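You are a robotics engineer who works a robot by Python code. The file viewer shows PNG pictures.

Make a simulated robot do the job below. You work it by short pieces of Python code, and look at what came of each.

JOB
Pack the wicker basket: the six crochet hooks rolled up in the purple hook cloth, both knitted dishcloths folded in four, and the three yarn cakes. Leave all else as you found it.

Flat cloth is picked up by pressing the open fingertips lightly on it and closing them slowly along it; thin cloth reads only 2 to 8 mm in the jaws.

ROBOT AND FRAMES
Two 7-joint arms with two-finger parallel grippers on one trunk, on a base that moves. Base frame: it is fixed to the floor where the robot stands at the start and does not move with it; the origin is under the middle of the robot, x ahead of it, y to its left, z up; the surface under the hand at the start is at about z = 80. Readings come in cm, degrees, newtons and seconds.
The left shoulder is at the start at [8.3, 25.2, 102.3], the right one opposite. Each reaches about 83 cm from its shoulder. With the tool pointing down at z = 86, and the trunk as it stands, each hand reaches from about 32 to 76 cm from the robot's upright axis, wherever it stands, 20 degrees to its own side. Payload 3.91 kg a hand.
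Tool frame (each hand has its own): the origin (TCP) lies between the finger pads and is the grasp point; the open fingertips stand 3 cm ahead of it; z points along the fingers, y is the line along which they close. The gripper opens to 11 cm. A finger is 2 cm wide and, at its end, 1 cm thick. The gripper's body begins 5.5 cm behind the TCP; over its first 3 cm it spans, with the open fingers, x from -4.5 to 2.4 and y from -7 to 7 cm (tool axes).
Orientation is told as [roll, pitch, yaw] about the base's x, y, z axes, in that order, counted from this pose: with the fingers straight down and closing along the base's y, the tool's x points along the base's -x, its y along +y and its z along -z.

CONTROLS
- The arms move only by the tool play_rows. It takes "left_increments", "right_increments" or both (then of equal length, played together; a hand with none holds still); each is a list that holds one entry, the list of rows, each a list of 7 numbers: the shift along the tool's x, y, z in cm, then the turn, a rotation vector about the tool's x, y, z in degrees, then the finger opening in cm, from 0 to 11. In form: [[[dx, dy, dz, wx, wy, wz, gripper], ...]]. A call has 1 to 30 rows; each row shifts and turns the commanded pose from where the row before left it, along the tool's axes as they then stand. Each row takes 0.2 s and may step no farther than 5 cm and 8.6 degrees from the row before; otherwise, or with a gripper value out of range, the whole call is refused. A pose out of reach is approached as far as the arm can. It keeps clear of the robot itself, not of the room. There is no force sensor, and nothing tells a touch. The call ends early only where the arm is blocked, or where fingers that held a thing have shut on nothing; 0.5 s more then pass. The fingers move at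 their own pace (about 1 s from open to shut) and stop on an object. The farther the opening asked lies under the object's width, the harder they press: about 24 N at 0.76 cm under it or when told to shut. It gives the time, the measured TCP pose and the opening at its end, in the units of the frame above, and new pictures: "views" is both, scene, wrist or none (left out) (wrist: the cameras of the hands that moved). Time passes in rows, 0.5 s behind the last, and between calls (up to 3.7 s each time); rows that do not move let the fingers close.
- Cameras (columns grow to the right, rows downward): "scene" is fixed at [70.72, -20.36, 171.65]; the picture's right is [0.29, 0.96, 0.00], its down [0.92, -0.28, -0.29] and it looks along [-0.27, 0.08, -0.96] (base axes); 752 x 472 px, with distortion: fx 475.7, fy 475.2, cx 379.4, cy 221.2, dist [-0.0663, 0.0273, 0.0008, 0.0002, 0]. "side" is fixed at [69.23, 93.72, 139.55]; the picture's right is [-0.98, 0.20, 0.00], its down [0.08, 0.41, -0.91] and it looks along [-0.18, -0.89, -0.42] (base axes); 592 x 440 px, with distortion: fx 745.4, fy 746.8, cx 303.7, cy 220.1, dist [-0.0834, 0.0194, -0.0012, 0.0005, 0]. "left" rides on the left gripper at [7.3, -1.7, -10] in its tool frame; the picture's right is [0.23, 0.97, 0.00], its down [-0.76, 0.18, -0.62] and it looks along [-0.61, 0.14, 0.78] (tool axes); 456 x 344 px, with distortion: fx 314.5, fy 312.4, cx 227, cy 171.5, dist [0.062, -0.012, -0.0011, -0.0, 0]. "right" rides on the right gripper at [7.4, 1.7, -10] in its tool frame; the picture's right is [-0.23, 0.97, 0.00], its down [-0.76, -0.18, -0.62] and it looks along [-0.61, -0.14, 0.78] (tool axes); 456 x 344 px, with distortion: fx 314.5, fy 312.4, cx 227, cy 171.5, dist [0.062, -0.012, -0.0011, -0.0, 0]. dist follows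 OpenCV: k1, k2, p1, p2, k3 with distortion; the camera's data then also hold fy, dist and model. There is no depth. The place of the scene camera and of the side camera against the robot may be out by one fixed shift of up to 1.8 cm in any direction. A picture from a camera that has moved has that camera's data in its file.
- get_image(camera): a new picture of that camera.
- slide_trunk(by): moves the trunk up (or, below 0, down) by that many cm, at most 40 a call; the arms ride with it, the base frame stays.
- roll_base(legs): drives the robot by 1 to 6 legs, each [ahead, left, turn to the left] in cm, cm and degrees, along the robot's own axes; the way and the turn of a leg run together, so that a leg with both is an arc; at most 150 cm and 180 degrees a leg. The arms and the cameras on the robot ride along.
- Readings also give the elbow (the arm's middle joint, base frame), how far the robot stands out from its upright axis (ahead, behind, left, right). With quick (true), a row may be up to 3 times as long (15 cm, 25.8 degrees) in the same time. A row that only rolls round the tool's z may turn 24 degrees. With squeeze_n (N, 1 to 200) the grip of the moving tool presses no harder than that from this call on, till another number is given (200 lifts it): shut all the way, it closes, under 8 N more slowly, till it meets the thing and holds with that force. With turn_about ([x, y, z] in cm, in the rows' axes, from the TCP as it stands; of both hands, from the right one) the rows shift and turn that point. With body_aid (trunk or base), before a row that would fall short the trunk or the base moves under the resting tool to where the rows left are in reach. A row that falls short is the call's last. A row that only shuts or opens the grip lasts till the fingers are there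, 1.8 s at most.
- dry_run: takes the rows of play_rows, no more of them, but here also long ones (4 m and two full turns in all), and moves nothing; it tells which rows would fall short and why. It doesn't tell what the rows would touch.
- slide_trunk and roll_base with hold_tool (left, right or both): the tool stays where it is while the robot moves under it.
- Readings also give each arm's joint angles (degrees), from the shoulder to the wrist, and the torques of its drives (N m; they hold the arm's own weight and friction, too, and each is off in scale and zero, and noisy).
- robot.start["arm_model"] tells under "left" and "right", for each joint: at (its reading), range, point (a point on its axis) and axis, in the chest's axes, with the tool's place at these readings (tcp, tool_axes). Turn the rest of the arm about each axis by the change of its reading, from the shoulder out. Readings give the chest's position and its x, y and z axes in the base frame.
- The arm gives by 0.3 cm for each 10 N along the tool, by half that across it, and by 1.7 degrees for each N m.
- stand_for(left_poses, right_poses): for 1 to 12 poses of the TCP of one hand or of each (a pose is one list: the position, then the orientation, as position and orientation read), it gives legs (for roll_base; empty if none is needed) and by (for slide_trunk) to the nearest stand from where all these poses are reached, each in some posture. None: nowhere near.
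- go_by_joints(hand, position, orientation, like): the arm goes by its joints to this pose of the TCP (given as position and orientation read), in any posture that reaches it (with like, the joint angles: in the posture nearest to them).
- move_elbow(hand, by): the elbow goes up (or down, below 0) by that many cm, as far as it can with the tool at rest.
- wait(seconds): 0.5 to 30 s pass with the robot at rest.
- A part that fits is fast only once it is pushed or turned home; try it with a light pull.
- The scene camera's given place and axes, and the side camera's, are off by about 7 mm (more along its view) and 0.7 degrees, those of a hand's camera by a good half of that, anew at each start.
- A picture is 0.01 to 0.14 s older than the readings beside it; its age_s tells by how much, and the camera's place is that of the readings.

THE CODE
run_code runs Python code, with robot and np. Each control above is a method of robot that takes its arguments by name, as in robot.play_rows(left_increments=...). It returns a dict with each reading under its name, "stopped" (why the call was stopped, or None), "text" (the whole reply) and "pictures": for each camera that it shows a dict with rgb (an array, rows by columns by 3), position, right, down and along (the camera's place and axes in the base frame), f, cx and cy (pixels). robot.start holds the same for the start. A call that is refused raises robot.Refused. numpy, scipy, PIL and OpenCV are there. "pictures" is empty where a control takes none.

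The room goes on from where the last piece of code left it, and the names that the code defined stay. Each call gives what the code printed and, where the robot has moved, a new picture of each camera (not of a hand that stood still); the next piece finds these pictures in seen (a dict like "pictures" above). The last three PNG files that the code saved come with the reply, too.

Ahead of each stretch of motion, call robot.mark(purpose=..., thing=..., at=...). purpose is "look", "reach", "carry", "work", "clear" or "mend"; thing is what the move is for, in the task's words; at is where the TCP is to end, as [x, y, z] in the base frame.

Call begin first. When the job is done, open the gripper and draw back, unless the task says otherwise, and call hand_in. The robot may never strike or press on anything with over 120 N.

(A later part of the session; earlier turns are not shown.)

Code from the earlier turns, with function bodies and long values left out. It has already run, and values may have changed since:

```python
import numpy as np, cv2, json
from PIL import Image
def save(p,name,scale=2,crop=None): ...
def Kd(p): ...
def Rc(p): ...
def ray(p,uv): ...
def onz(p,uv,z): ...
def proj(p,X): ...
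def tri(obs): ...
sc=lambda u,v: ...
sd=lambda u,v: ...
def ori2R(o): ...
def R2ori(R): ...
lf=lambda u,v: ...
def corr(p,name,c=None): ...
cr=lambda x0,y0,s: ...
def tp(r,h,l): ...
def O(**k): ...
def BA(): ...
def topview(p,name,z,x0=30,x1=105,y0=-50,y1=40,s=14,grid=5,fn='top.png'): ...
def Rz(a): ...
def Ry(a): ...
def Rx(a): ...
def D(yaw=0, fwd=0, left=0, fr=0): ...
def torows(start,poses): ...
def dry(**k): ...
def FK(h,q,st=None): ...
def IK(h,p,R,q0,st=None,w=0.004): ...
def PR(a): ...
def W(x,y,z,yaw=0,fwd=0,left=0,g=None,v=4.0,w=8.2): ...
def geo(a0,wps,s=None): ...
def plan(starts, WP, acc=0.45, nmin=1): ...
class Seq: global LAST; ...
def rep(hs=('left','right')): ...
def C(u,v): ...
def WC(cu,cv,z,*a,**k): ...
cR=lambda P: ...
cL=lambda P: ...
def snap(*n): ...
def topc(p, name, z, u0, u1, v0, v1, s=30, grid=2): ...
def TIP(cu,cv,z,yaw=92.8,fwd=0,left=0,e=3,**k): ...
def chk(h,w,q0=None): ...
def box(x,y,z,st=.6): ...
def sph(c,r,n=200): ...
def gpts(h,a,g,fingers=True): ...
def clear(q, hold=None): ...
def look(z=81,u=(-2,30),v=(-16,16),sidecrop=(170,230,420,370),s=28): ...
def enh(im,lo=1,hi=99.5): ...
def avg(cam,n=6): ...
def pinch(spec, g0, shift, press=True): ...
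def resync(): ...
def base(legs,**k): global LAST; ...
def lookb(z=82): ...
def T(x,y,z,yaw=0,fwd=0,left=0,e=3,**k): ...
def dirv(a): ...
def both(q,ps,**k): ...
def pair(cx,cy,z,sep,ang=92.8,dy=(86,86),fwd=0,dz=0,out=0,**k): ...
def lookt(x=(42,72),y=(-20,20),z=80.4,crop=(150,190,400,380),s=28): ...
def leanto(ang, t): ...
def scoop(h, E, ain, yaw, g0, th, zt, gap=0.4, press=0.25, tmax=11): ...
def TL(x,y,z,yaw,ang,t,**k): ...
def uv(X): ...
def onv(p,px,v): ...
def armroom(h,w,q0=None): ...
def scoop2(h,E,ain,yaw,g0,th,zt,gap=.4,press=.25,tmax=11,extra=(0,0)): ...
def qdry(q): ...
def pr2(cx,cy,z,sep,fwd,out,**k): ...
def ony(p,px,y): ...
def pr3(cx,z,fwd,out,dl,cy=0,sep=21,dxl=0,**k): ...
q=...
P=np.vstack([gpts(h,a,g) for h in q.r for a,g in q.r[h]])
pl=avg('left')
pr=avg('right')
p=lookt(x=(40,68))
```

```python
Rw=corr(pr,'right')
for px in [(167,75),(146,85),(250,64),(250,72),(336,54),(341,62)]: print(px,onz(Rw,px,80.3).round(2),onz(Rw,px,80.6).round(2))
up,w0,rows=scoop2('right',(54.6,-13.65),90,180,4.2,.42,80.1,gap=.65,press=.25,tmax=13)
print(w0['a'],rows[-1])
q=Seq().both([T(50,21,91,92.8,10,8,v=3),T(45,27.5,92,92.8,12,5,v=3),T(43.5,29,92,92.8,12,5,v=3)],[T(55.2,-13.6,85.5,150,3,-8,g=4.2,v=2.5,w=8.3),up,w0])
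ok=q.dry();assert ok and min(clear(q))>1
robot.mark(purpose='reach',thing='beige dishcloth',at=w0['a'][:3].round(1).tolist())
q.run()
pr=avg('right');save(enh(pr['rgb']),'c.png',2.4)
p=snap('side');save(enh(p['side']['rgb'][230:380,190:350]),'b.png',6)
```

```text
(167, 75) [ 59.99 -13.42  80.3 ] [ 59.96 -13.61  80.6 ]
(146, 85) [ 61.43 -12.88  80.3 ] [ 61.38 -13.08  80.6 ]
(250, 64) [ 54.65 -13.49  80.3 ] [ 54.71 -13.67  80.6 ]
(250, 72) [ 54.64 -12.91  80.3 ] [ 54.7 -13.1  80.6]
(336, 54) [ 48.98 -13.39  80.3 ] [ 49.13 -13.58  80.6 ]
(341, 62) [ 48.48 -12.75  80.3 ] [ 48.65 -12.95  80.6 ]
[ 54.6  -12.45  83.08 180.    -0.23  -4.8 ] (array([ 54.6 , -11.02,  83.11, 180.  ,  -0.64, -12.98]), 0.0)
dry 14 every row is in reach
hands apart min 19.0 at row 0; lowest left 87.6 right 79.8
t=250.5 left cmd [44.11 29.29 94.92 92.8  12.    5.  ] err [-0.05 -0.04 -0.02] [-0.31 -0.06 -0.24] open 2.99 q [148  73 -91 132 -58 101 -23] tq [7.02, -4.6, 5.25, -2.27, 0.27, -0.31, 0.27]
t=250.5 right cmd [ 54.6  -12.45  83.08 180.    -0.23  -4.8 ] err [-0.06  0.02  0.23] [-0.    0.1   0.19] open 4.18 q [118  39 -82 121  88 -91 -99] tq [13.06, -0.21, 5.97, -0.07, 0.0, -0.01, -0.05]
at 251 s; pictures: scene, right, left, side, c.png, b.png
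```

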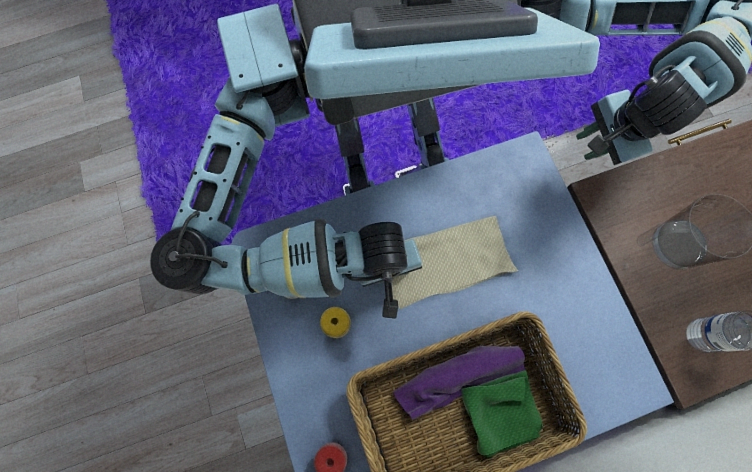

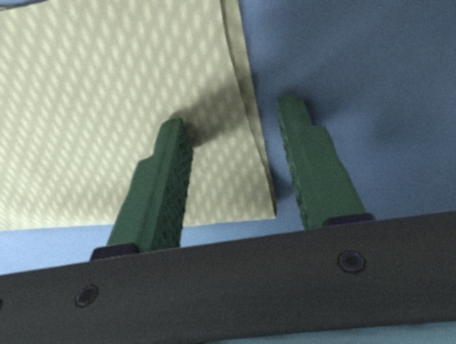

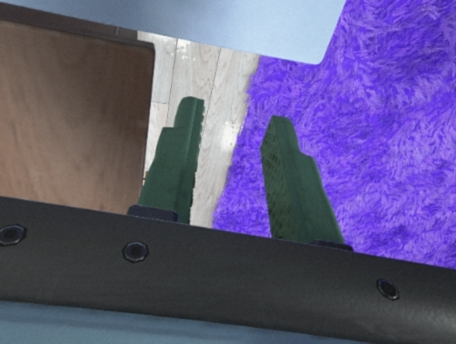

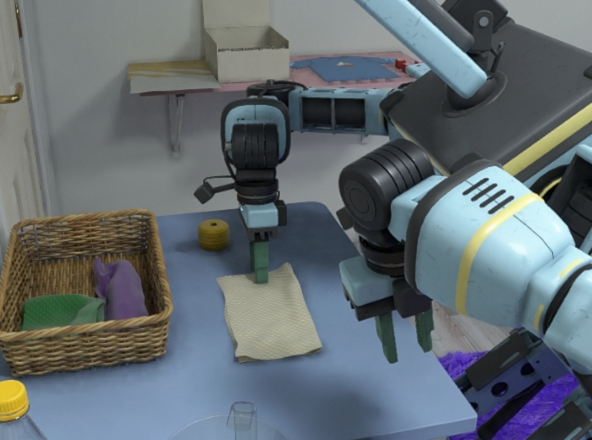

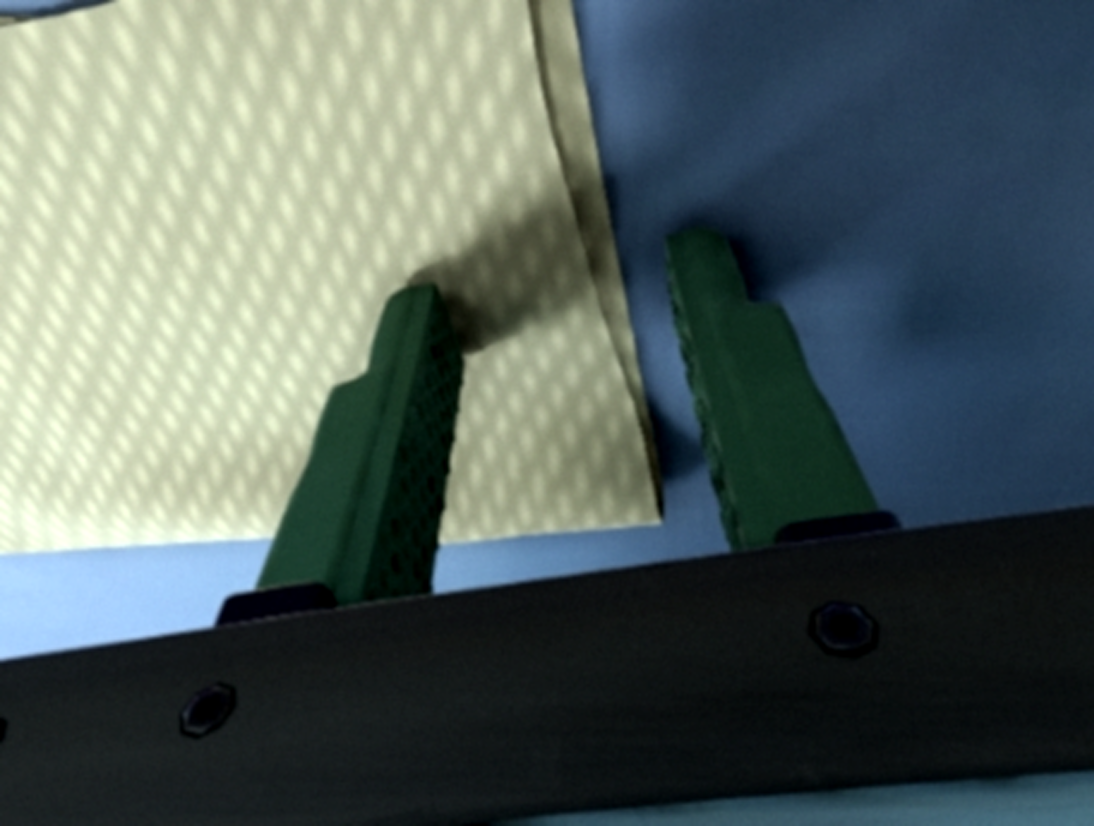

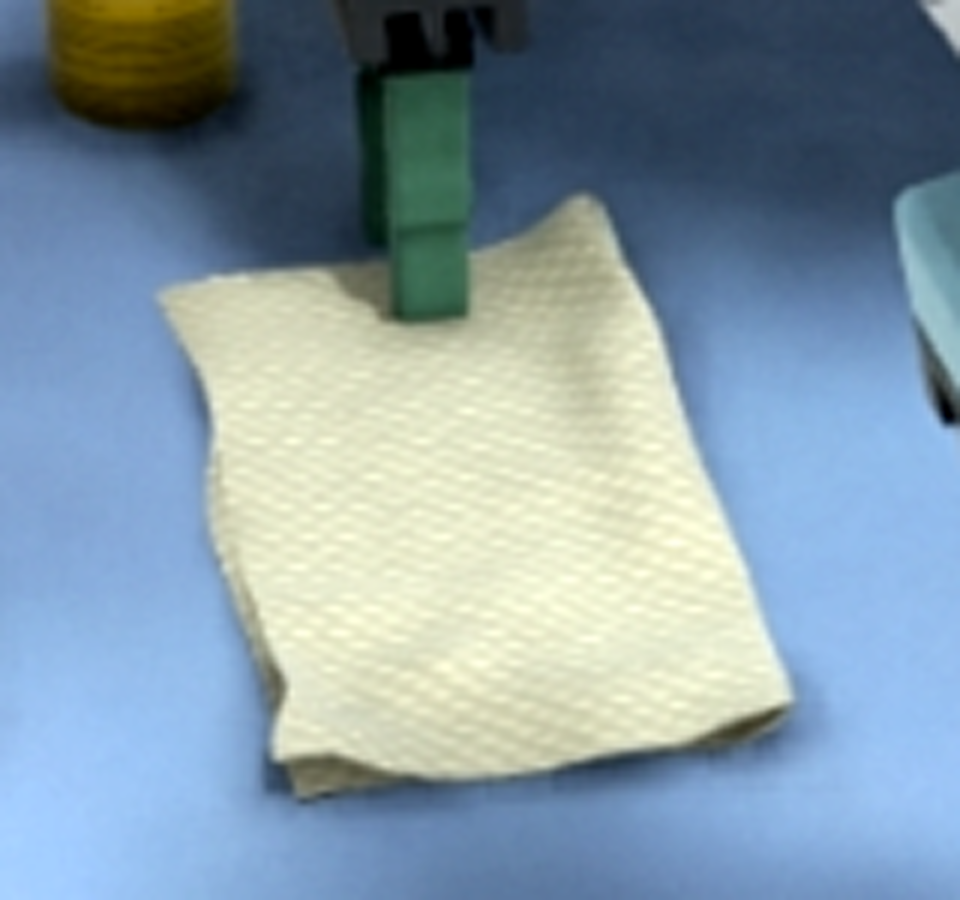

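```python
q=Seq();q.r['right']=rows
q.run(squeeze_n=24)
pr=avg('right');save(enh(pr['rgb']),'c.png',2.4)
p=snap('side');save(enh(p['side']['rgb'][230:380,190:350]),'b.png',6)
```

```text
t=257.7 right cmd [ 54.6  -11.02  83.11 180.    -0.64 -12.98] err [-0.04 -0.06  0.2 ] [-0.3  -0.09 -0.17] open 0.7 q [ 115   41  -79  122   88  -85 -100] tq [13.63, -0.41, 6.85, 0.39, -0.04, 0.62, -0.05]
at 258 s; pictures: scene, right, side, c.png, b.png
```

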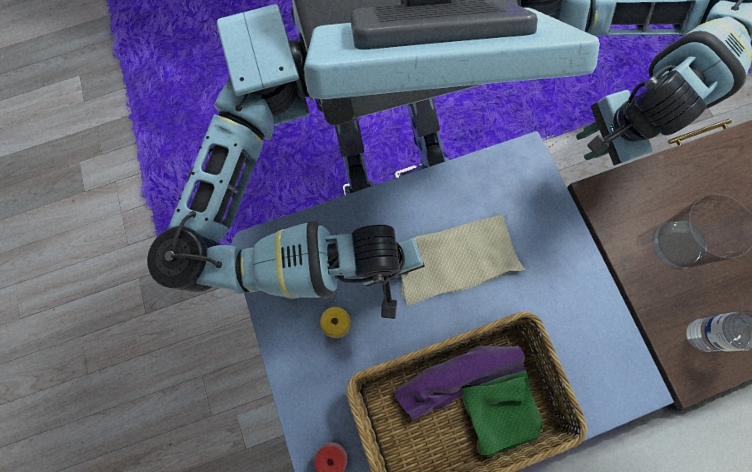

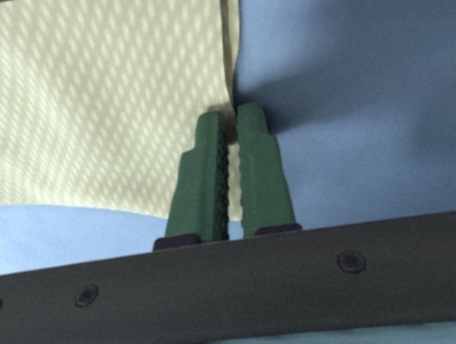

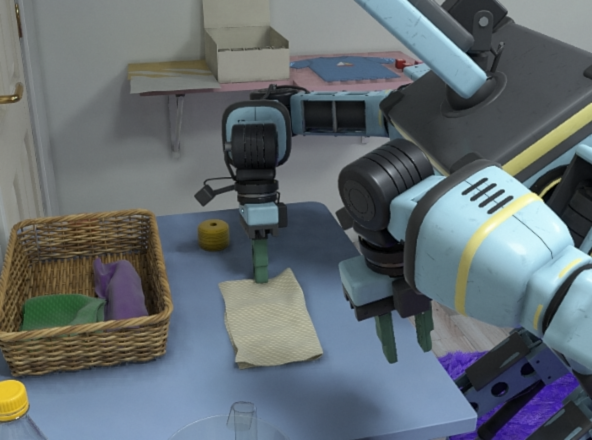

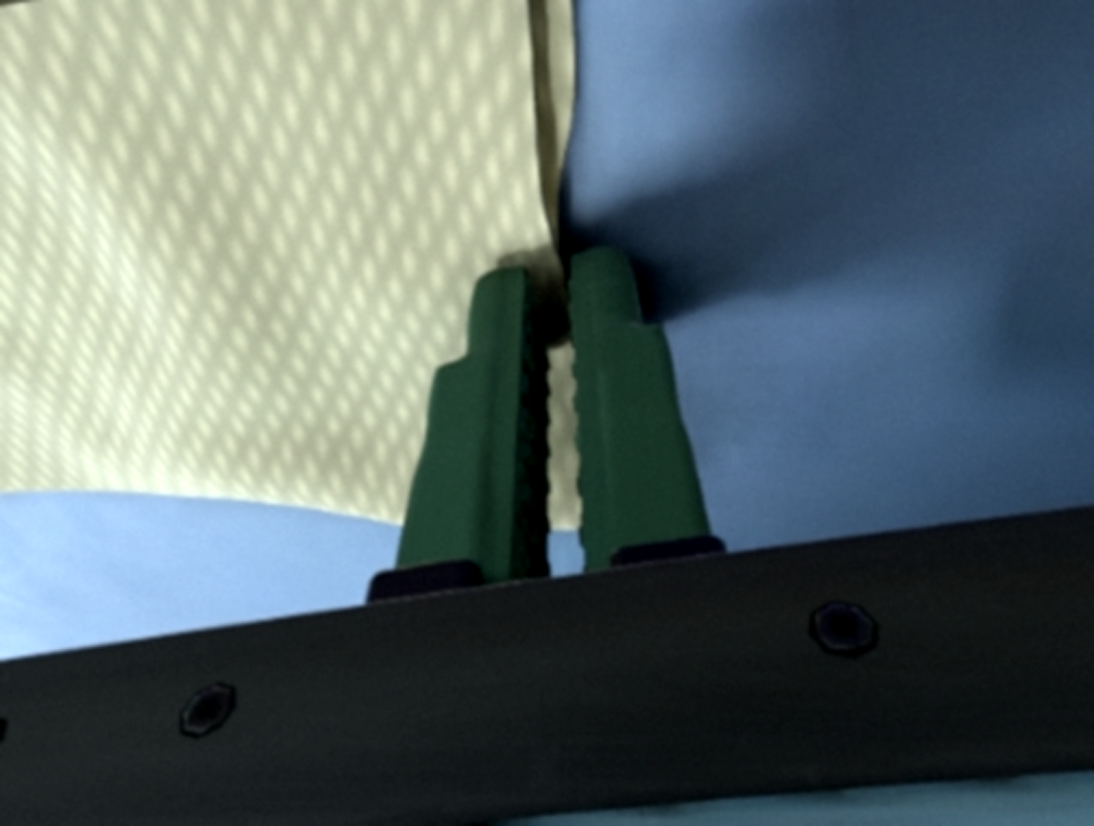

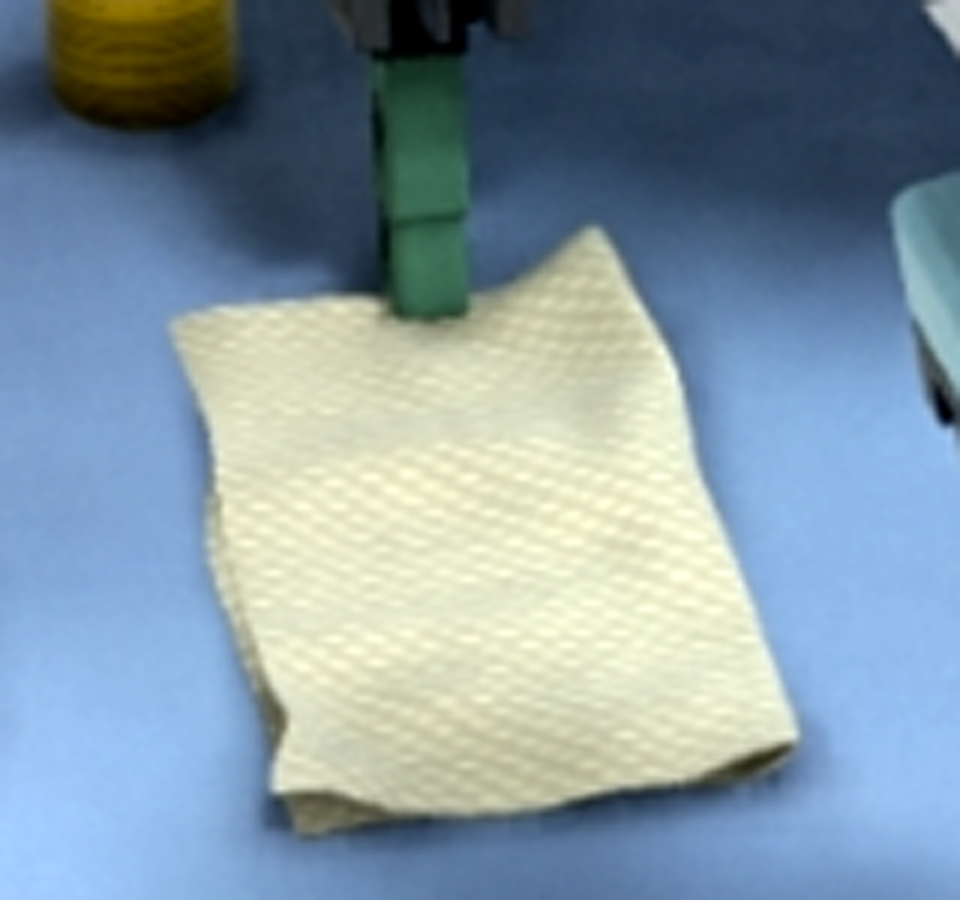

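```python
robot.mark(purpose='work',thing='beige dishcloth',at=[54.6,12.0,85.5])
q=Seq().go('right',T(54.6,-10.1,82,180,-.5,-12,v=1.0),T(54.6,-9.0,84.6,180,-.5,-10,v=1.2))
assert q.dry()
q.run()
pr=avg('right');save(enh(pr['rgb']),'c.png',2.4)
p=snap('side','scene');save(enh(p['side']['rgb'][230:380,190:350]),'b.png',6)
Image.fromarray(enh(topview(p['scene'],'scene',80.6,40,68,-20,20,s=28,grid=2,fn=None))).save('a.png')
```

```text
dry 5 every row is in reach
t=259.0 right cmd [ 54.6   -9.52  87.55 180.    -0.5  -10.  ] err [-0.11  0.05  0.03] [ 0.09  0.21 -0.04] open 0.24 q [120  36 -77 119  93 -91 -97] tq [14.94, 0.08, 7.29, -0.56, 0.04, 0.11, -0.04]
at 259 s; pictures: scene, right, side, c.png, b.png, a.png
```

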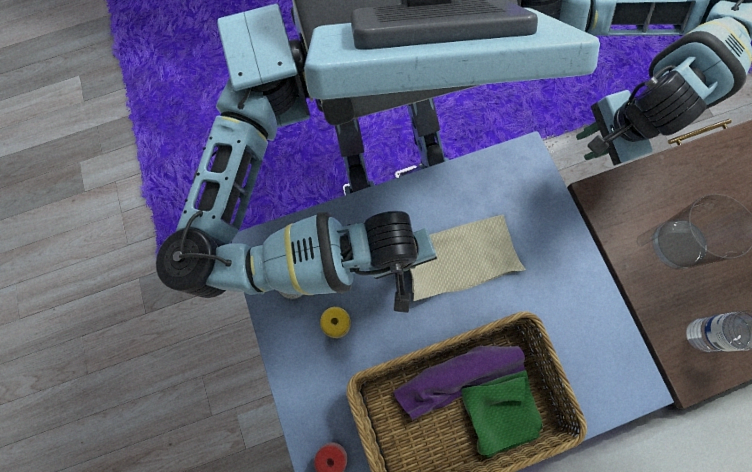

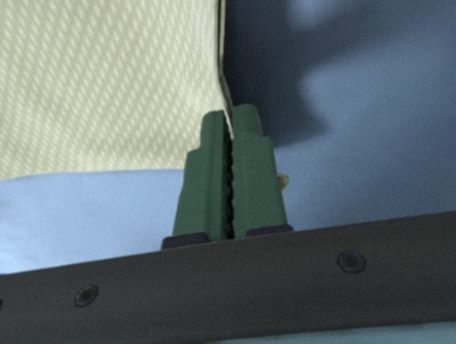

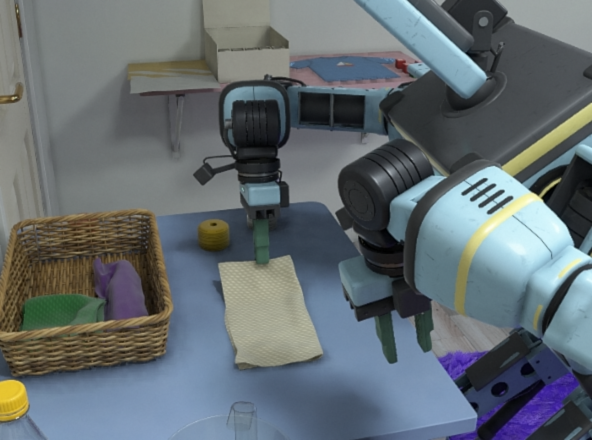

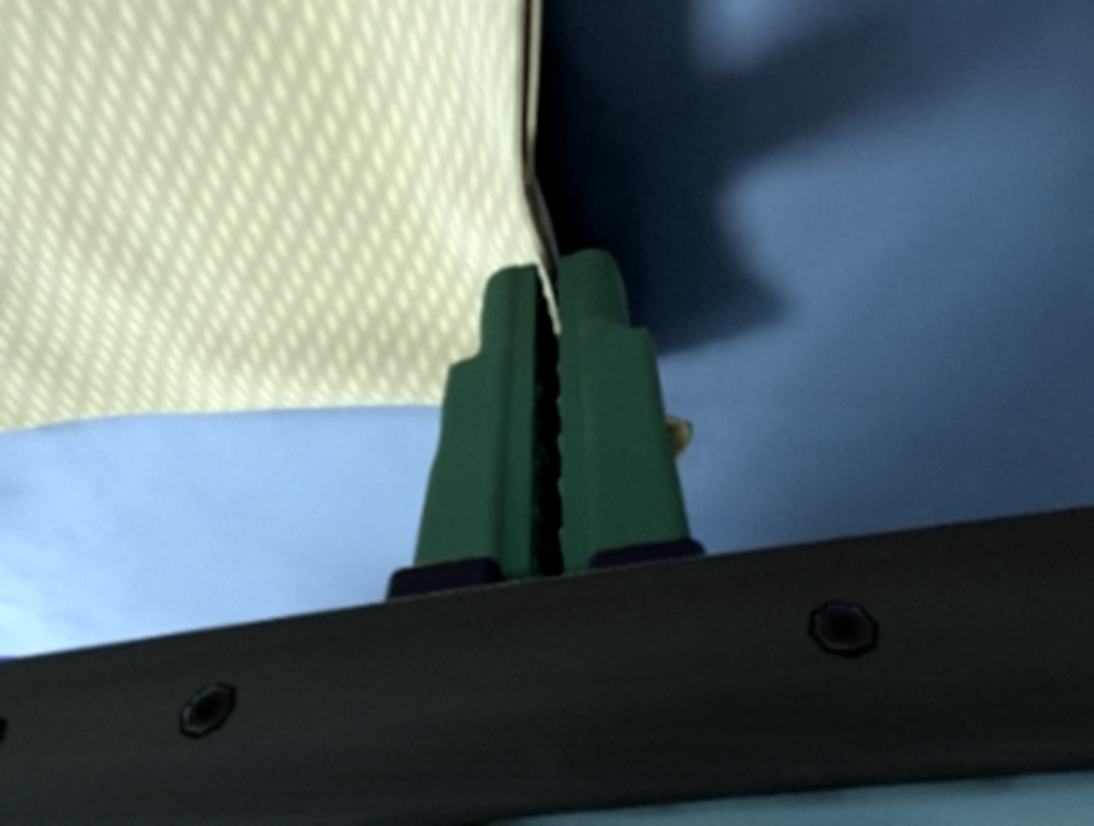

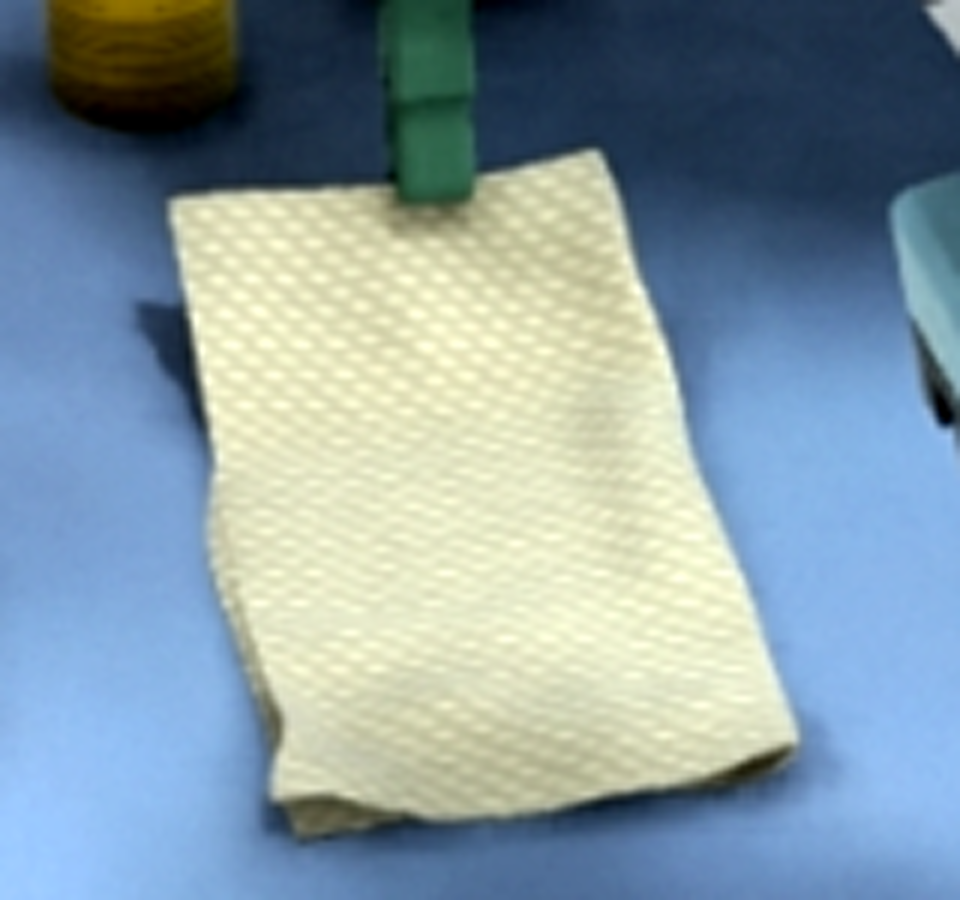

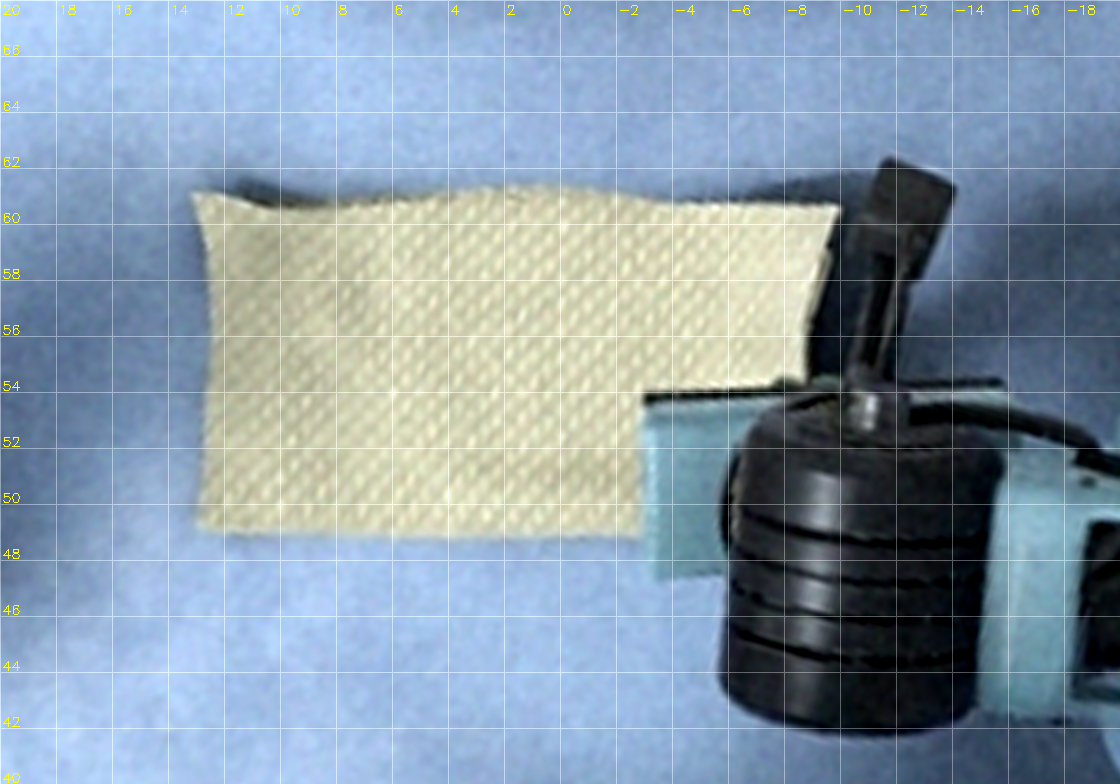

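```python
arc=[T(54.6,-6.2,88,180,0,-6,v=1.8),T(54.7,-1.7,90.2,180,0,1,v=1.8),T(54.8,3.4,89.9,180,0,8,v=1.8),T(54.9,7.8,87.4,180,0,14,v=1.6)]
end=[T(55,10.4,84.7,180,0,18,v=1.2),T(55,11.2,82.6,180,0,20,v=1.0)]
q=Seq().go('right',*arc,*end);print(qdry(q));print(np.round(clear(q),1))
q=Seq().go('right',*arc)
assert q.dry() and min(clear(q))>1
q.run()
pr=avg('right');save(enh(pr['rgb']),'c.png',2.4)
p=snap('side','scene');save(enh(p['side']['rgb'][230:380,190:350]),'b.png',6)
Image.fromarray(enh(topview(p['scene'],'scene',80.6,40,68,-20,20,s=28,grid=2,fn=None))).save('a.png')
```

```text
(False, "dry 19 right hand would fall short: row 16, 17, 18, 19 (row 16: the arm would meet the robot's body; short by 1.2 cm and 1.0 degrees; no clear posture reaches the last pose from here; it does with the base 7.1 cm ahead and 7.1 to the left; it does with the tool turned by [15.0, 0.0, 0.0] degrees about the base axes; with body_aid the robot looks for a place from which the rows are in reach)\n")
hands apart min 0.1 at row 18; lowest left 91.4 right 82.2
[25.7 24.1 22.4 20.5 18.5 16.3 14.3 12.3 10.4  8.8  7.2  5.4  3.7  2.5
  1.5  0.6  0.2  0.2  0.1]
dry 13 every row is in reach
hands apart min 3.9 at row 12; lowest left 91.4 right 85.2
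t=262.2 right cmd [ 54.86   8.52  90.31 180.     0.    14.  ] err [-0.03 -0.04  0.05] [ 0.18 -0.12 -0.08] open 0.19 q [ 138   -8  -93   82  102 -101  -91] tq [16.62, 2.29, 7.61, -1.55, 0.0, -0.31, -0.12]
at 262 s; pictures: scene, right, side, c.png, b.png, a.png
```

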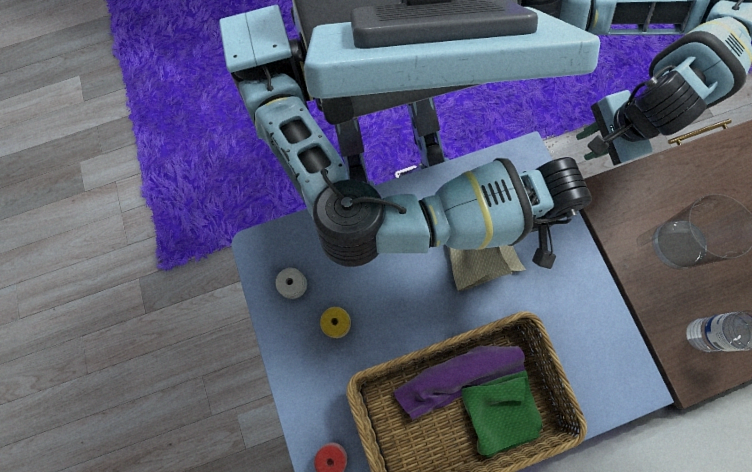

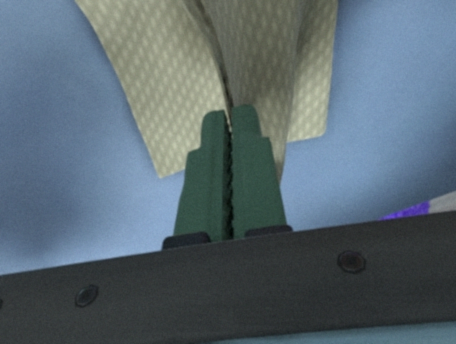

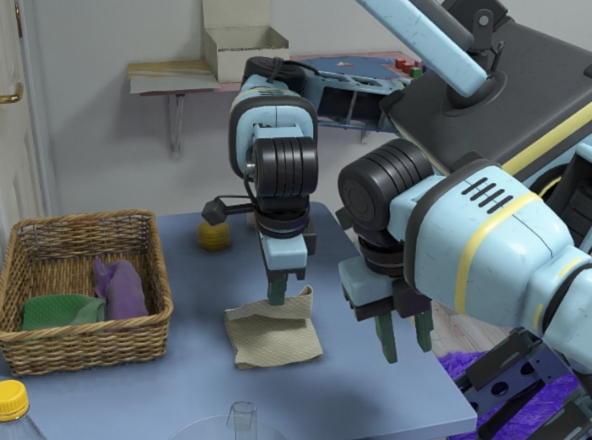

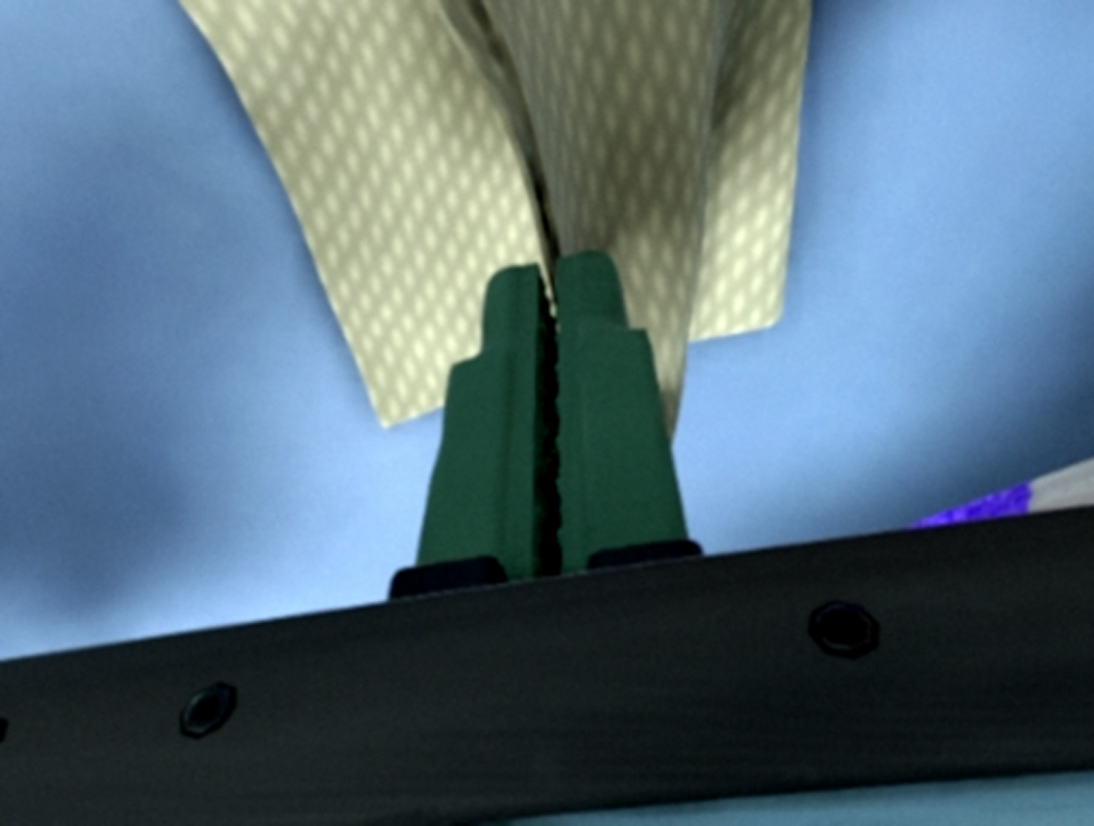

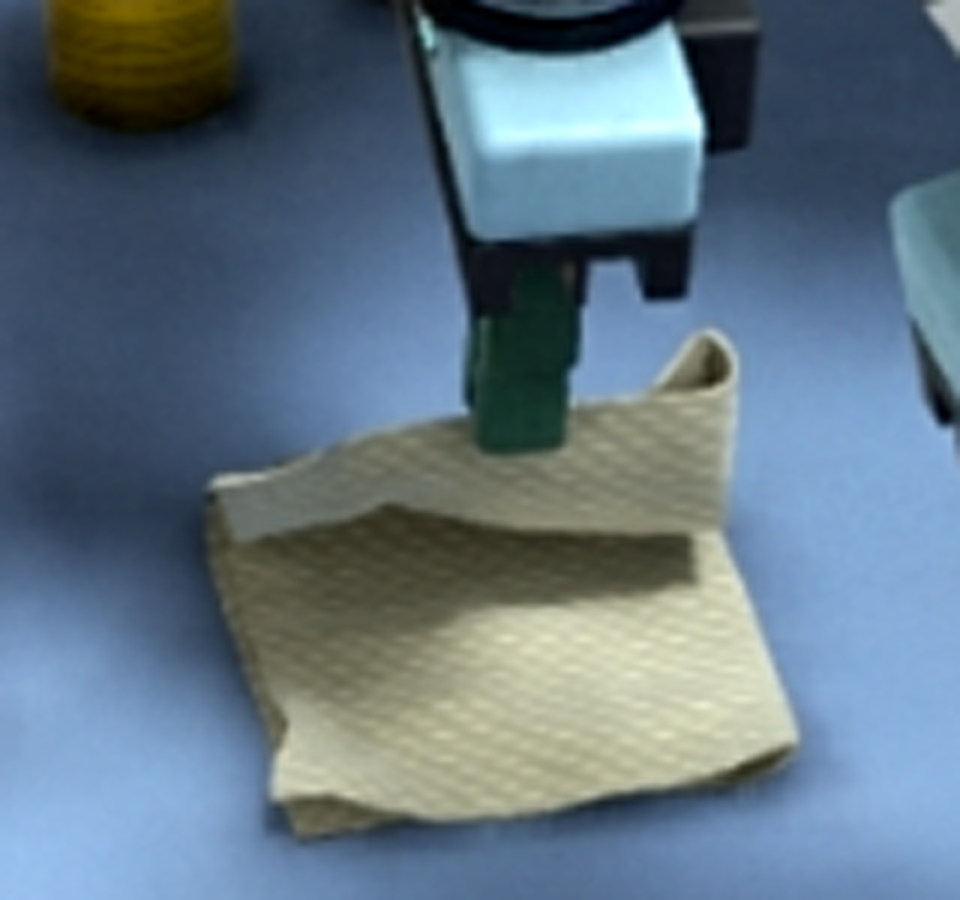

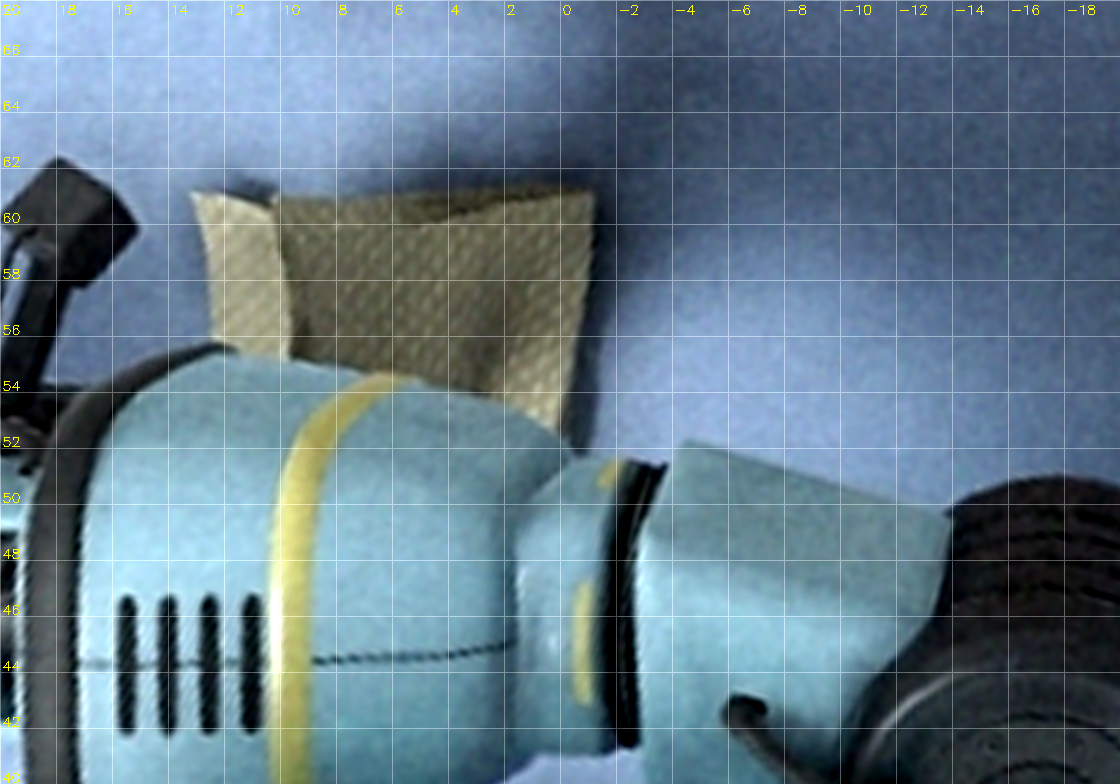

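```python
q=Seq().go('right',T(54.9,10.0,84.8,180,0,11,v=1.2),T(55,11.1,82.3,180,0,10,v=1.0))
assert q.dry() and min(clear(q))>1.5
q.run()
pr=avg('right');save(enh(pr['rgb']),'c.png',2.4)
p=snap('side','scene');save(enh(p['side']['rgb'][230:380,190:350]),'b.png',6)
Image.fromarray(enh(topview(p['scene'],'scene',80.6,40,68,-20,20,s=28,grid=2,fn=None))).save('a.png')
```

```text
dry 7 every row is in reach
hands apart min 2.4 at row 5; lowest left 91.4 right 82.1
t=264.1 right cmd [ 54.97  11.62  85.25 180.     0.    10.  ] err [-0.05  0.02  0.06] [-0.01 -0.21 -0.14] open 0.19 q [132 -11 -95  78  98 -96 -91] tq [16.33, 1.76, 7.54, -1.39, -0.15, -0.13, -0.13]
at 264 s; pictures: scene, right, side, c.png, b.png, a.png
```

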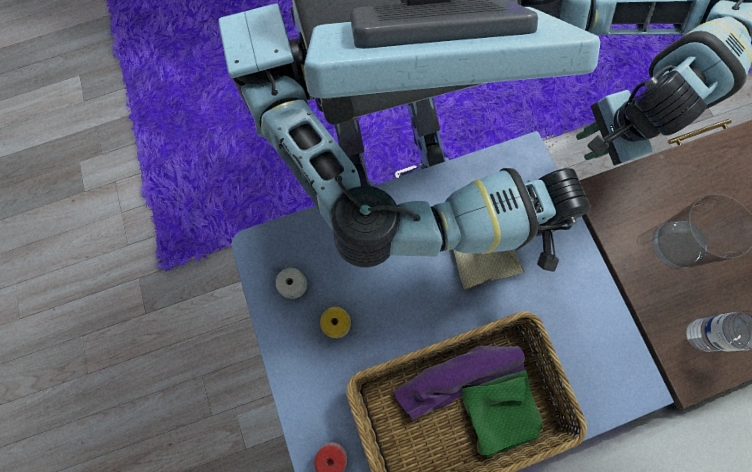

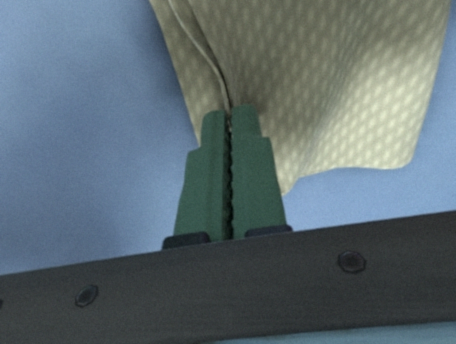

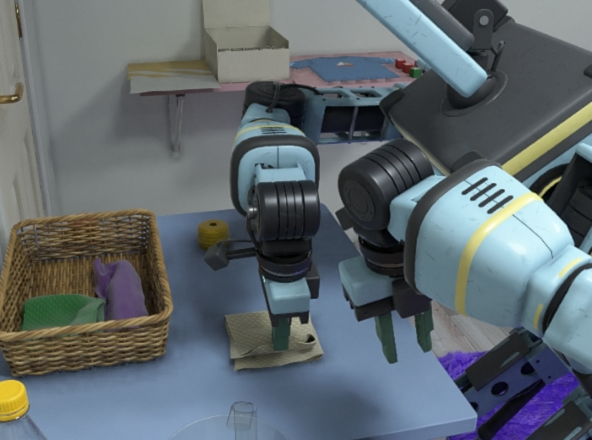

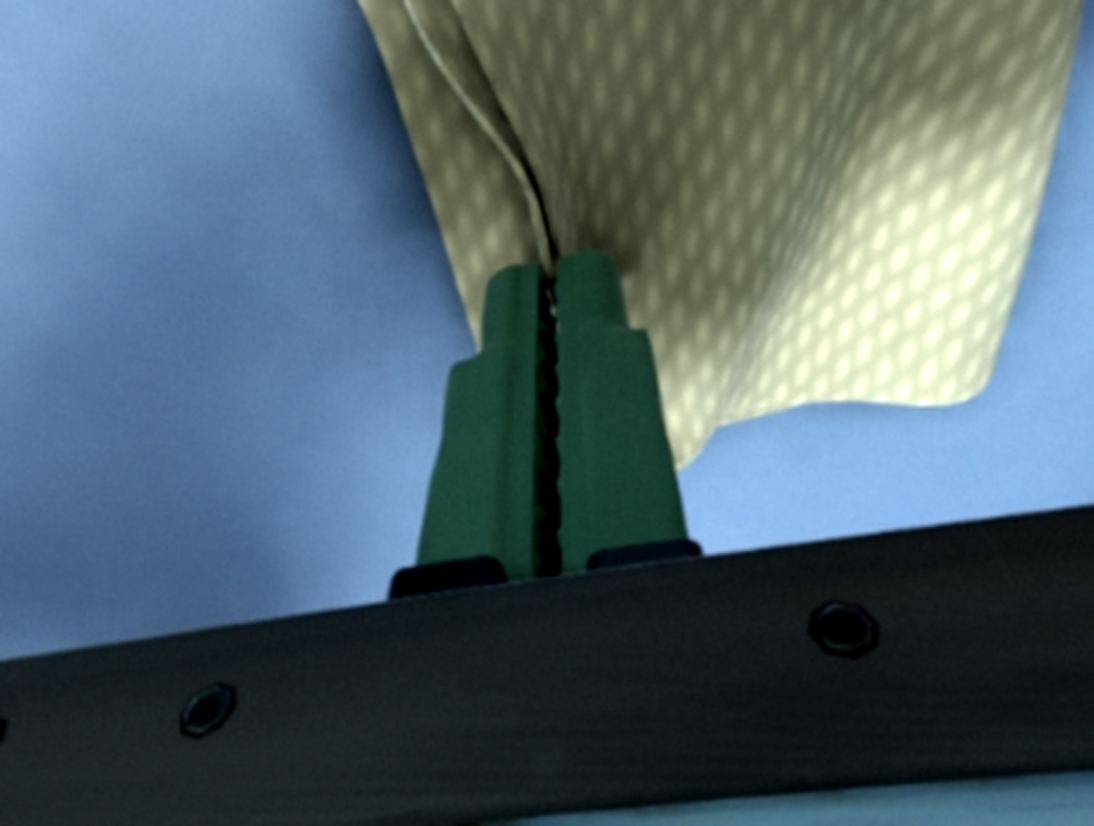

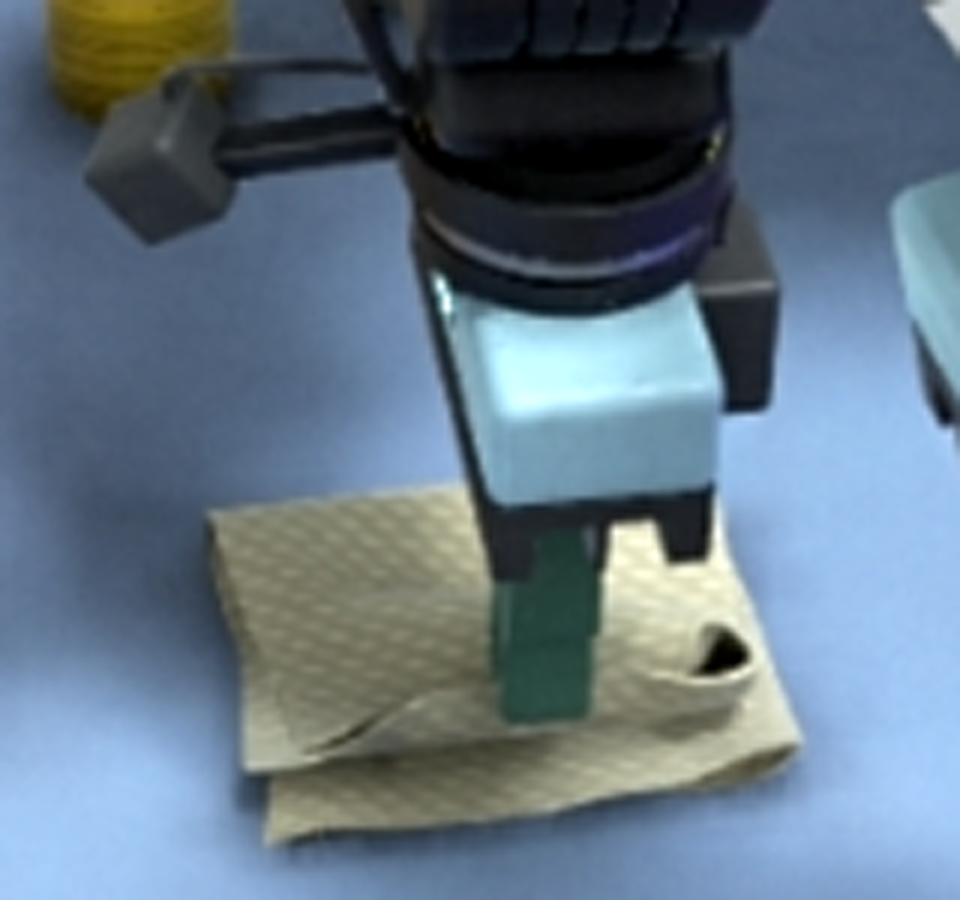

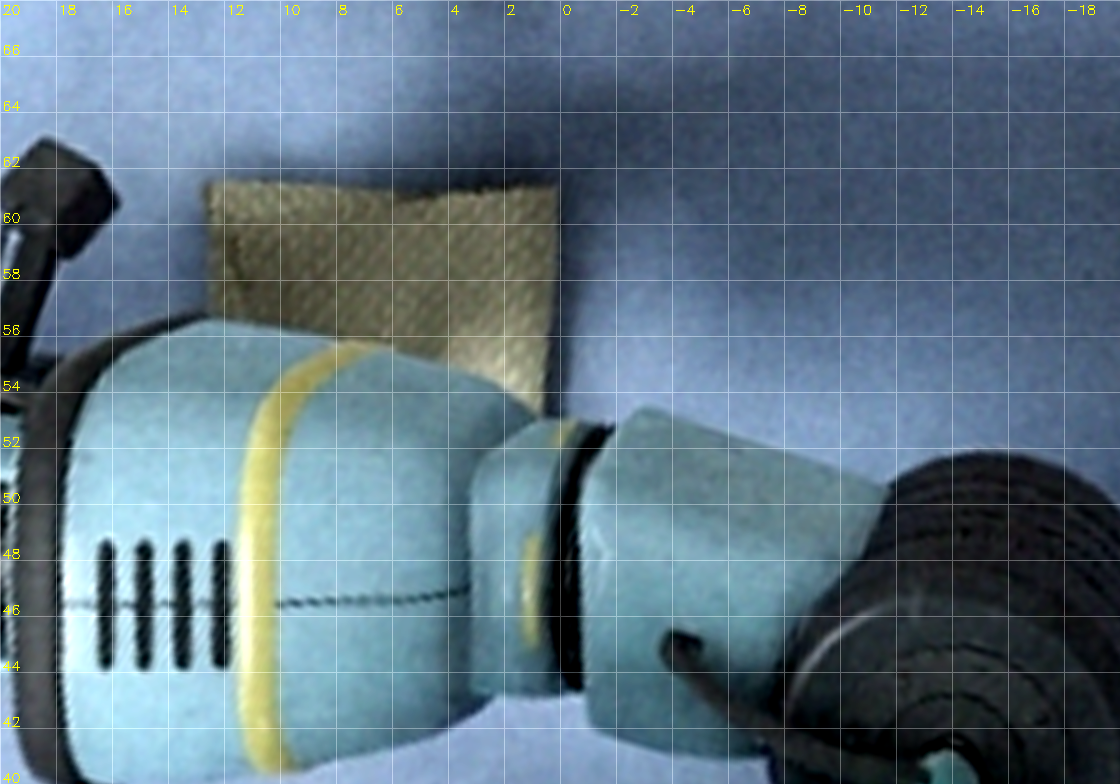

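```python
robot.mark(purpose='clear',thing='beige dishcloth',at=[55.0,-4.0,92.0])
q=Seq().ramp('right',[1.2,2.2,3.0]).go('right',T(55,11.4,84.6,180,0,7,v=1.2),T(55,8,88.5,180,0,-2,v=2.2),T(55,-1,89,180,0,-14,g=4.5,v=2.5))
assert q.dry() and min(clear(q))>1.5
q.run()
pr=avg('right');save(enh(pr['rgb']),'c.png',2.4)
p=snap('side','scene');save(enh(p['side']['rgb'][250:390,190:350]),'b.png',6)
Image.fromarray(enh(topview(p['scene'],'scene',81,42,68,-10,20,s=34,grid=2,fn=None))).save('a.png')
```

```text
dry 13 every row is in reach
hands apart min 2.4 at row 3; lowest left 91.4 right 81.9
t=267.4 right cmd [ 55.04  -1.72  91.91 180.     0.   -14.  ] err [-0.1   0.04  0.04] [ 0.12  0.02 -0.08] open 4.51 q [130  25 -82 111 100 -84 -93] tq [16.51, 0.06, 7.76, -1.47, 0.14, 0.09, -0.16]
at 267 s; pictures: scene, right, side, c.png, b.png, a.png
```

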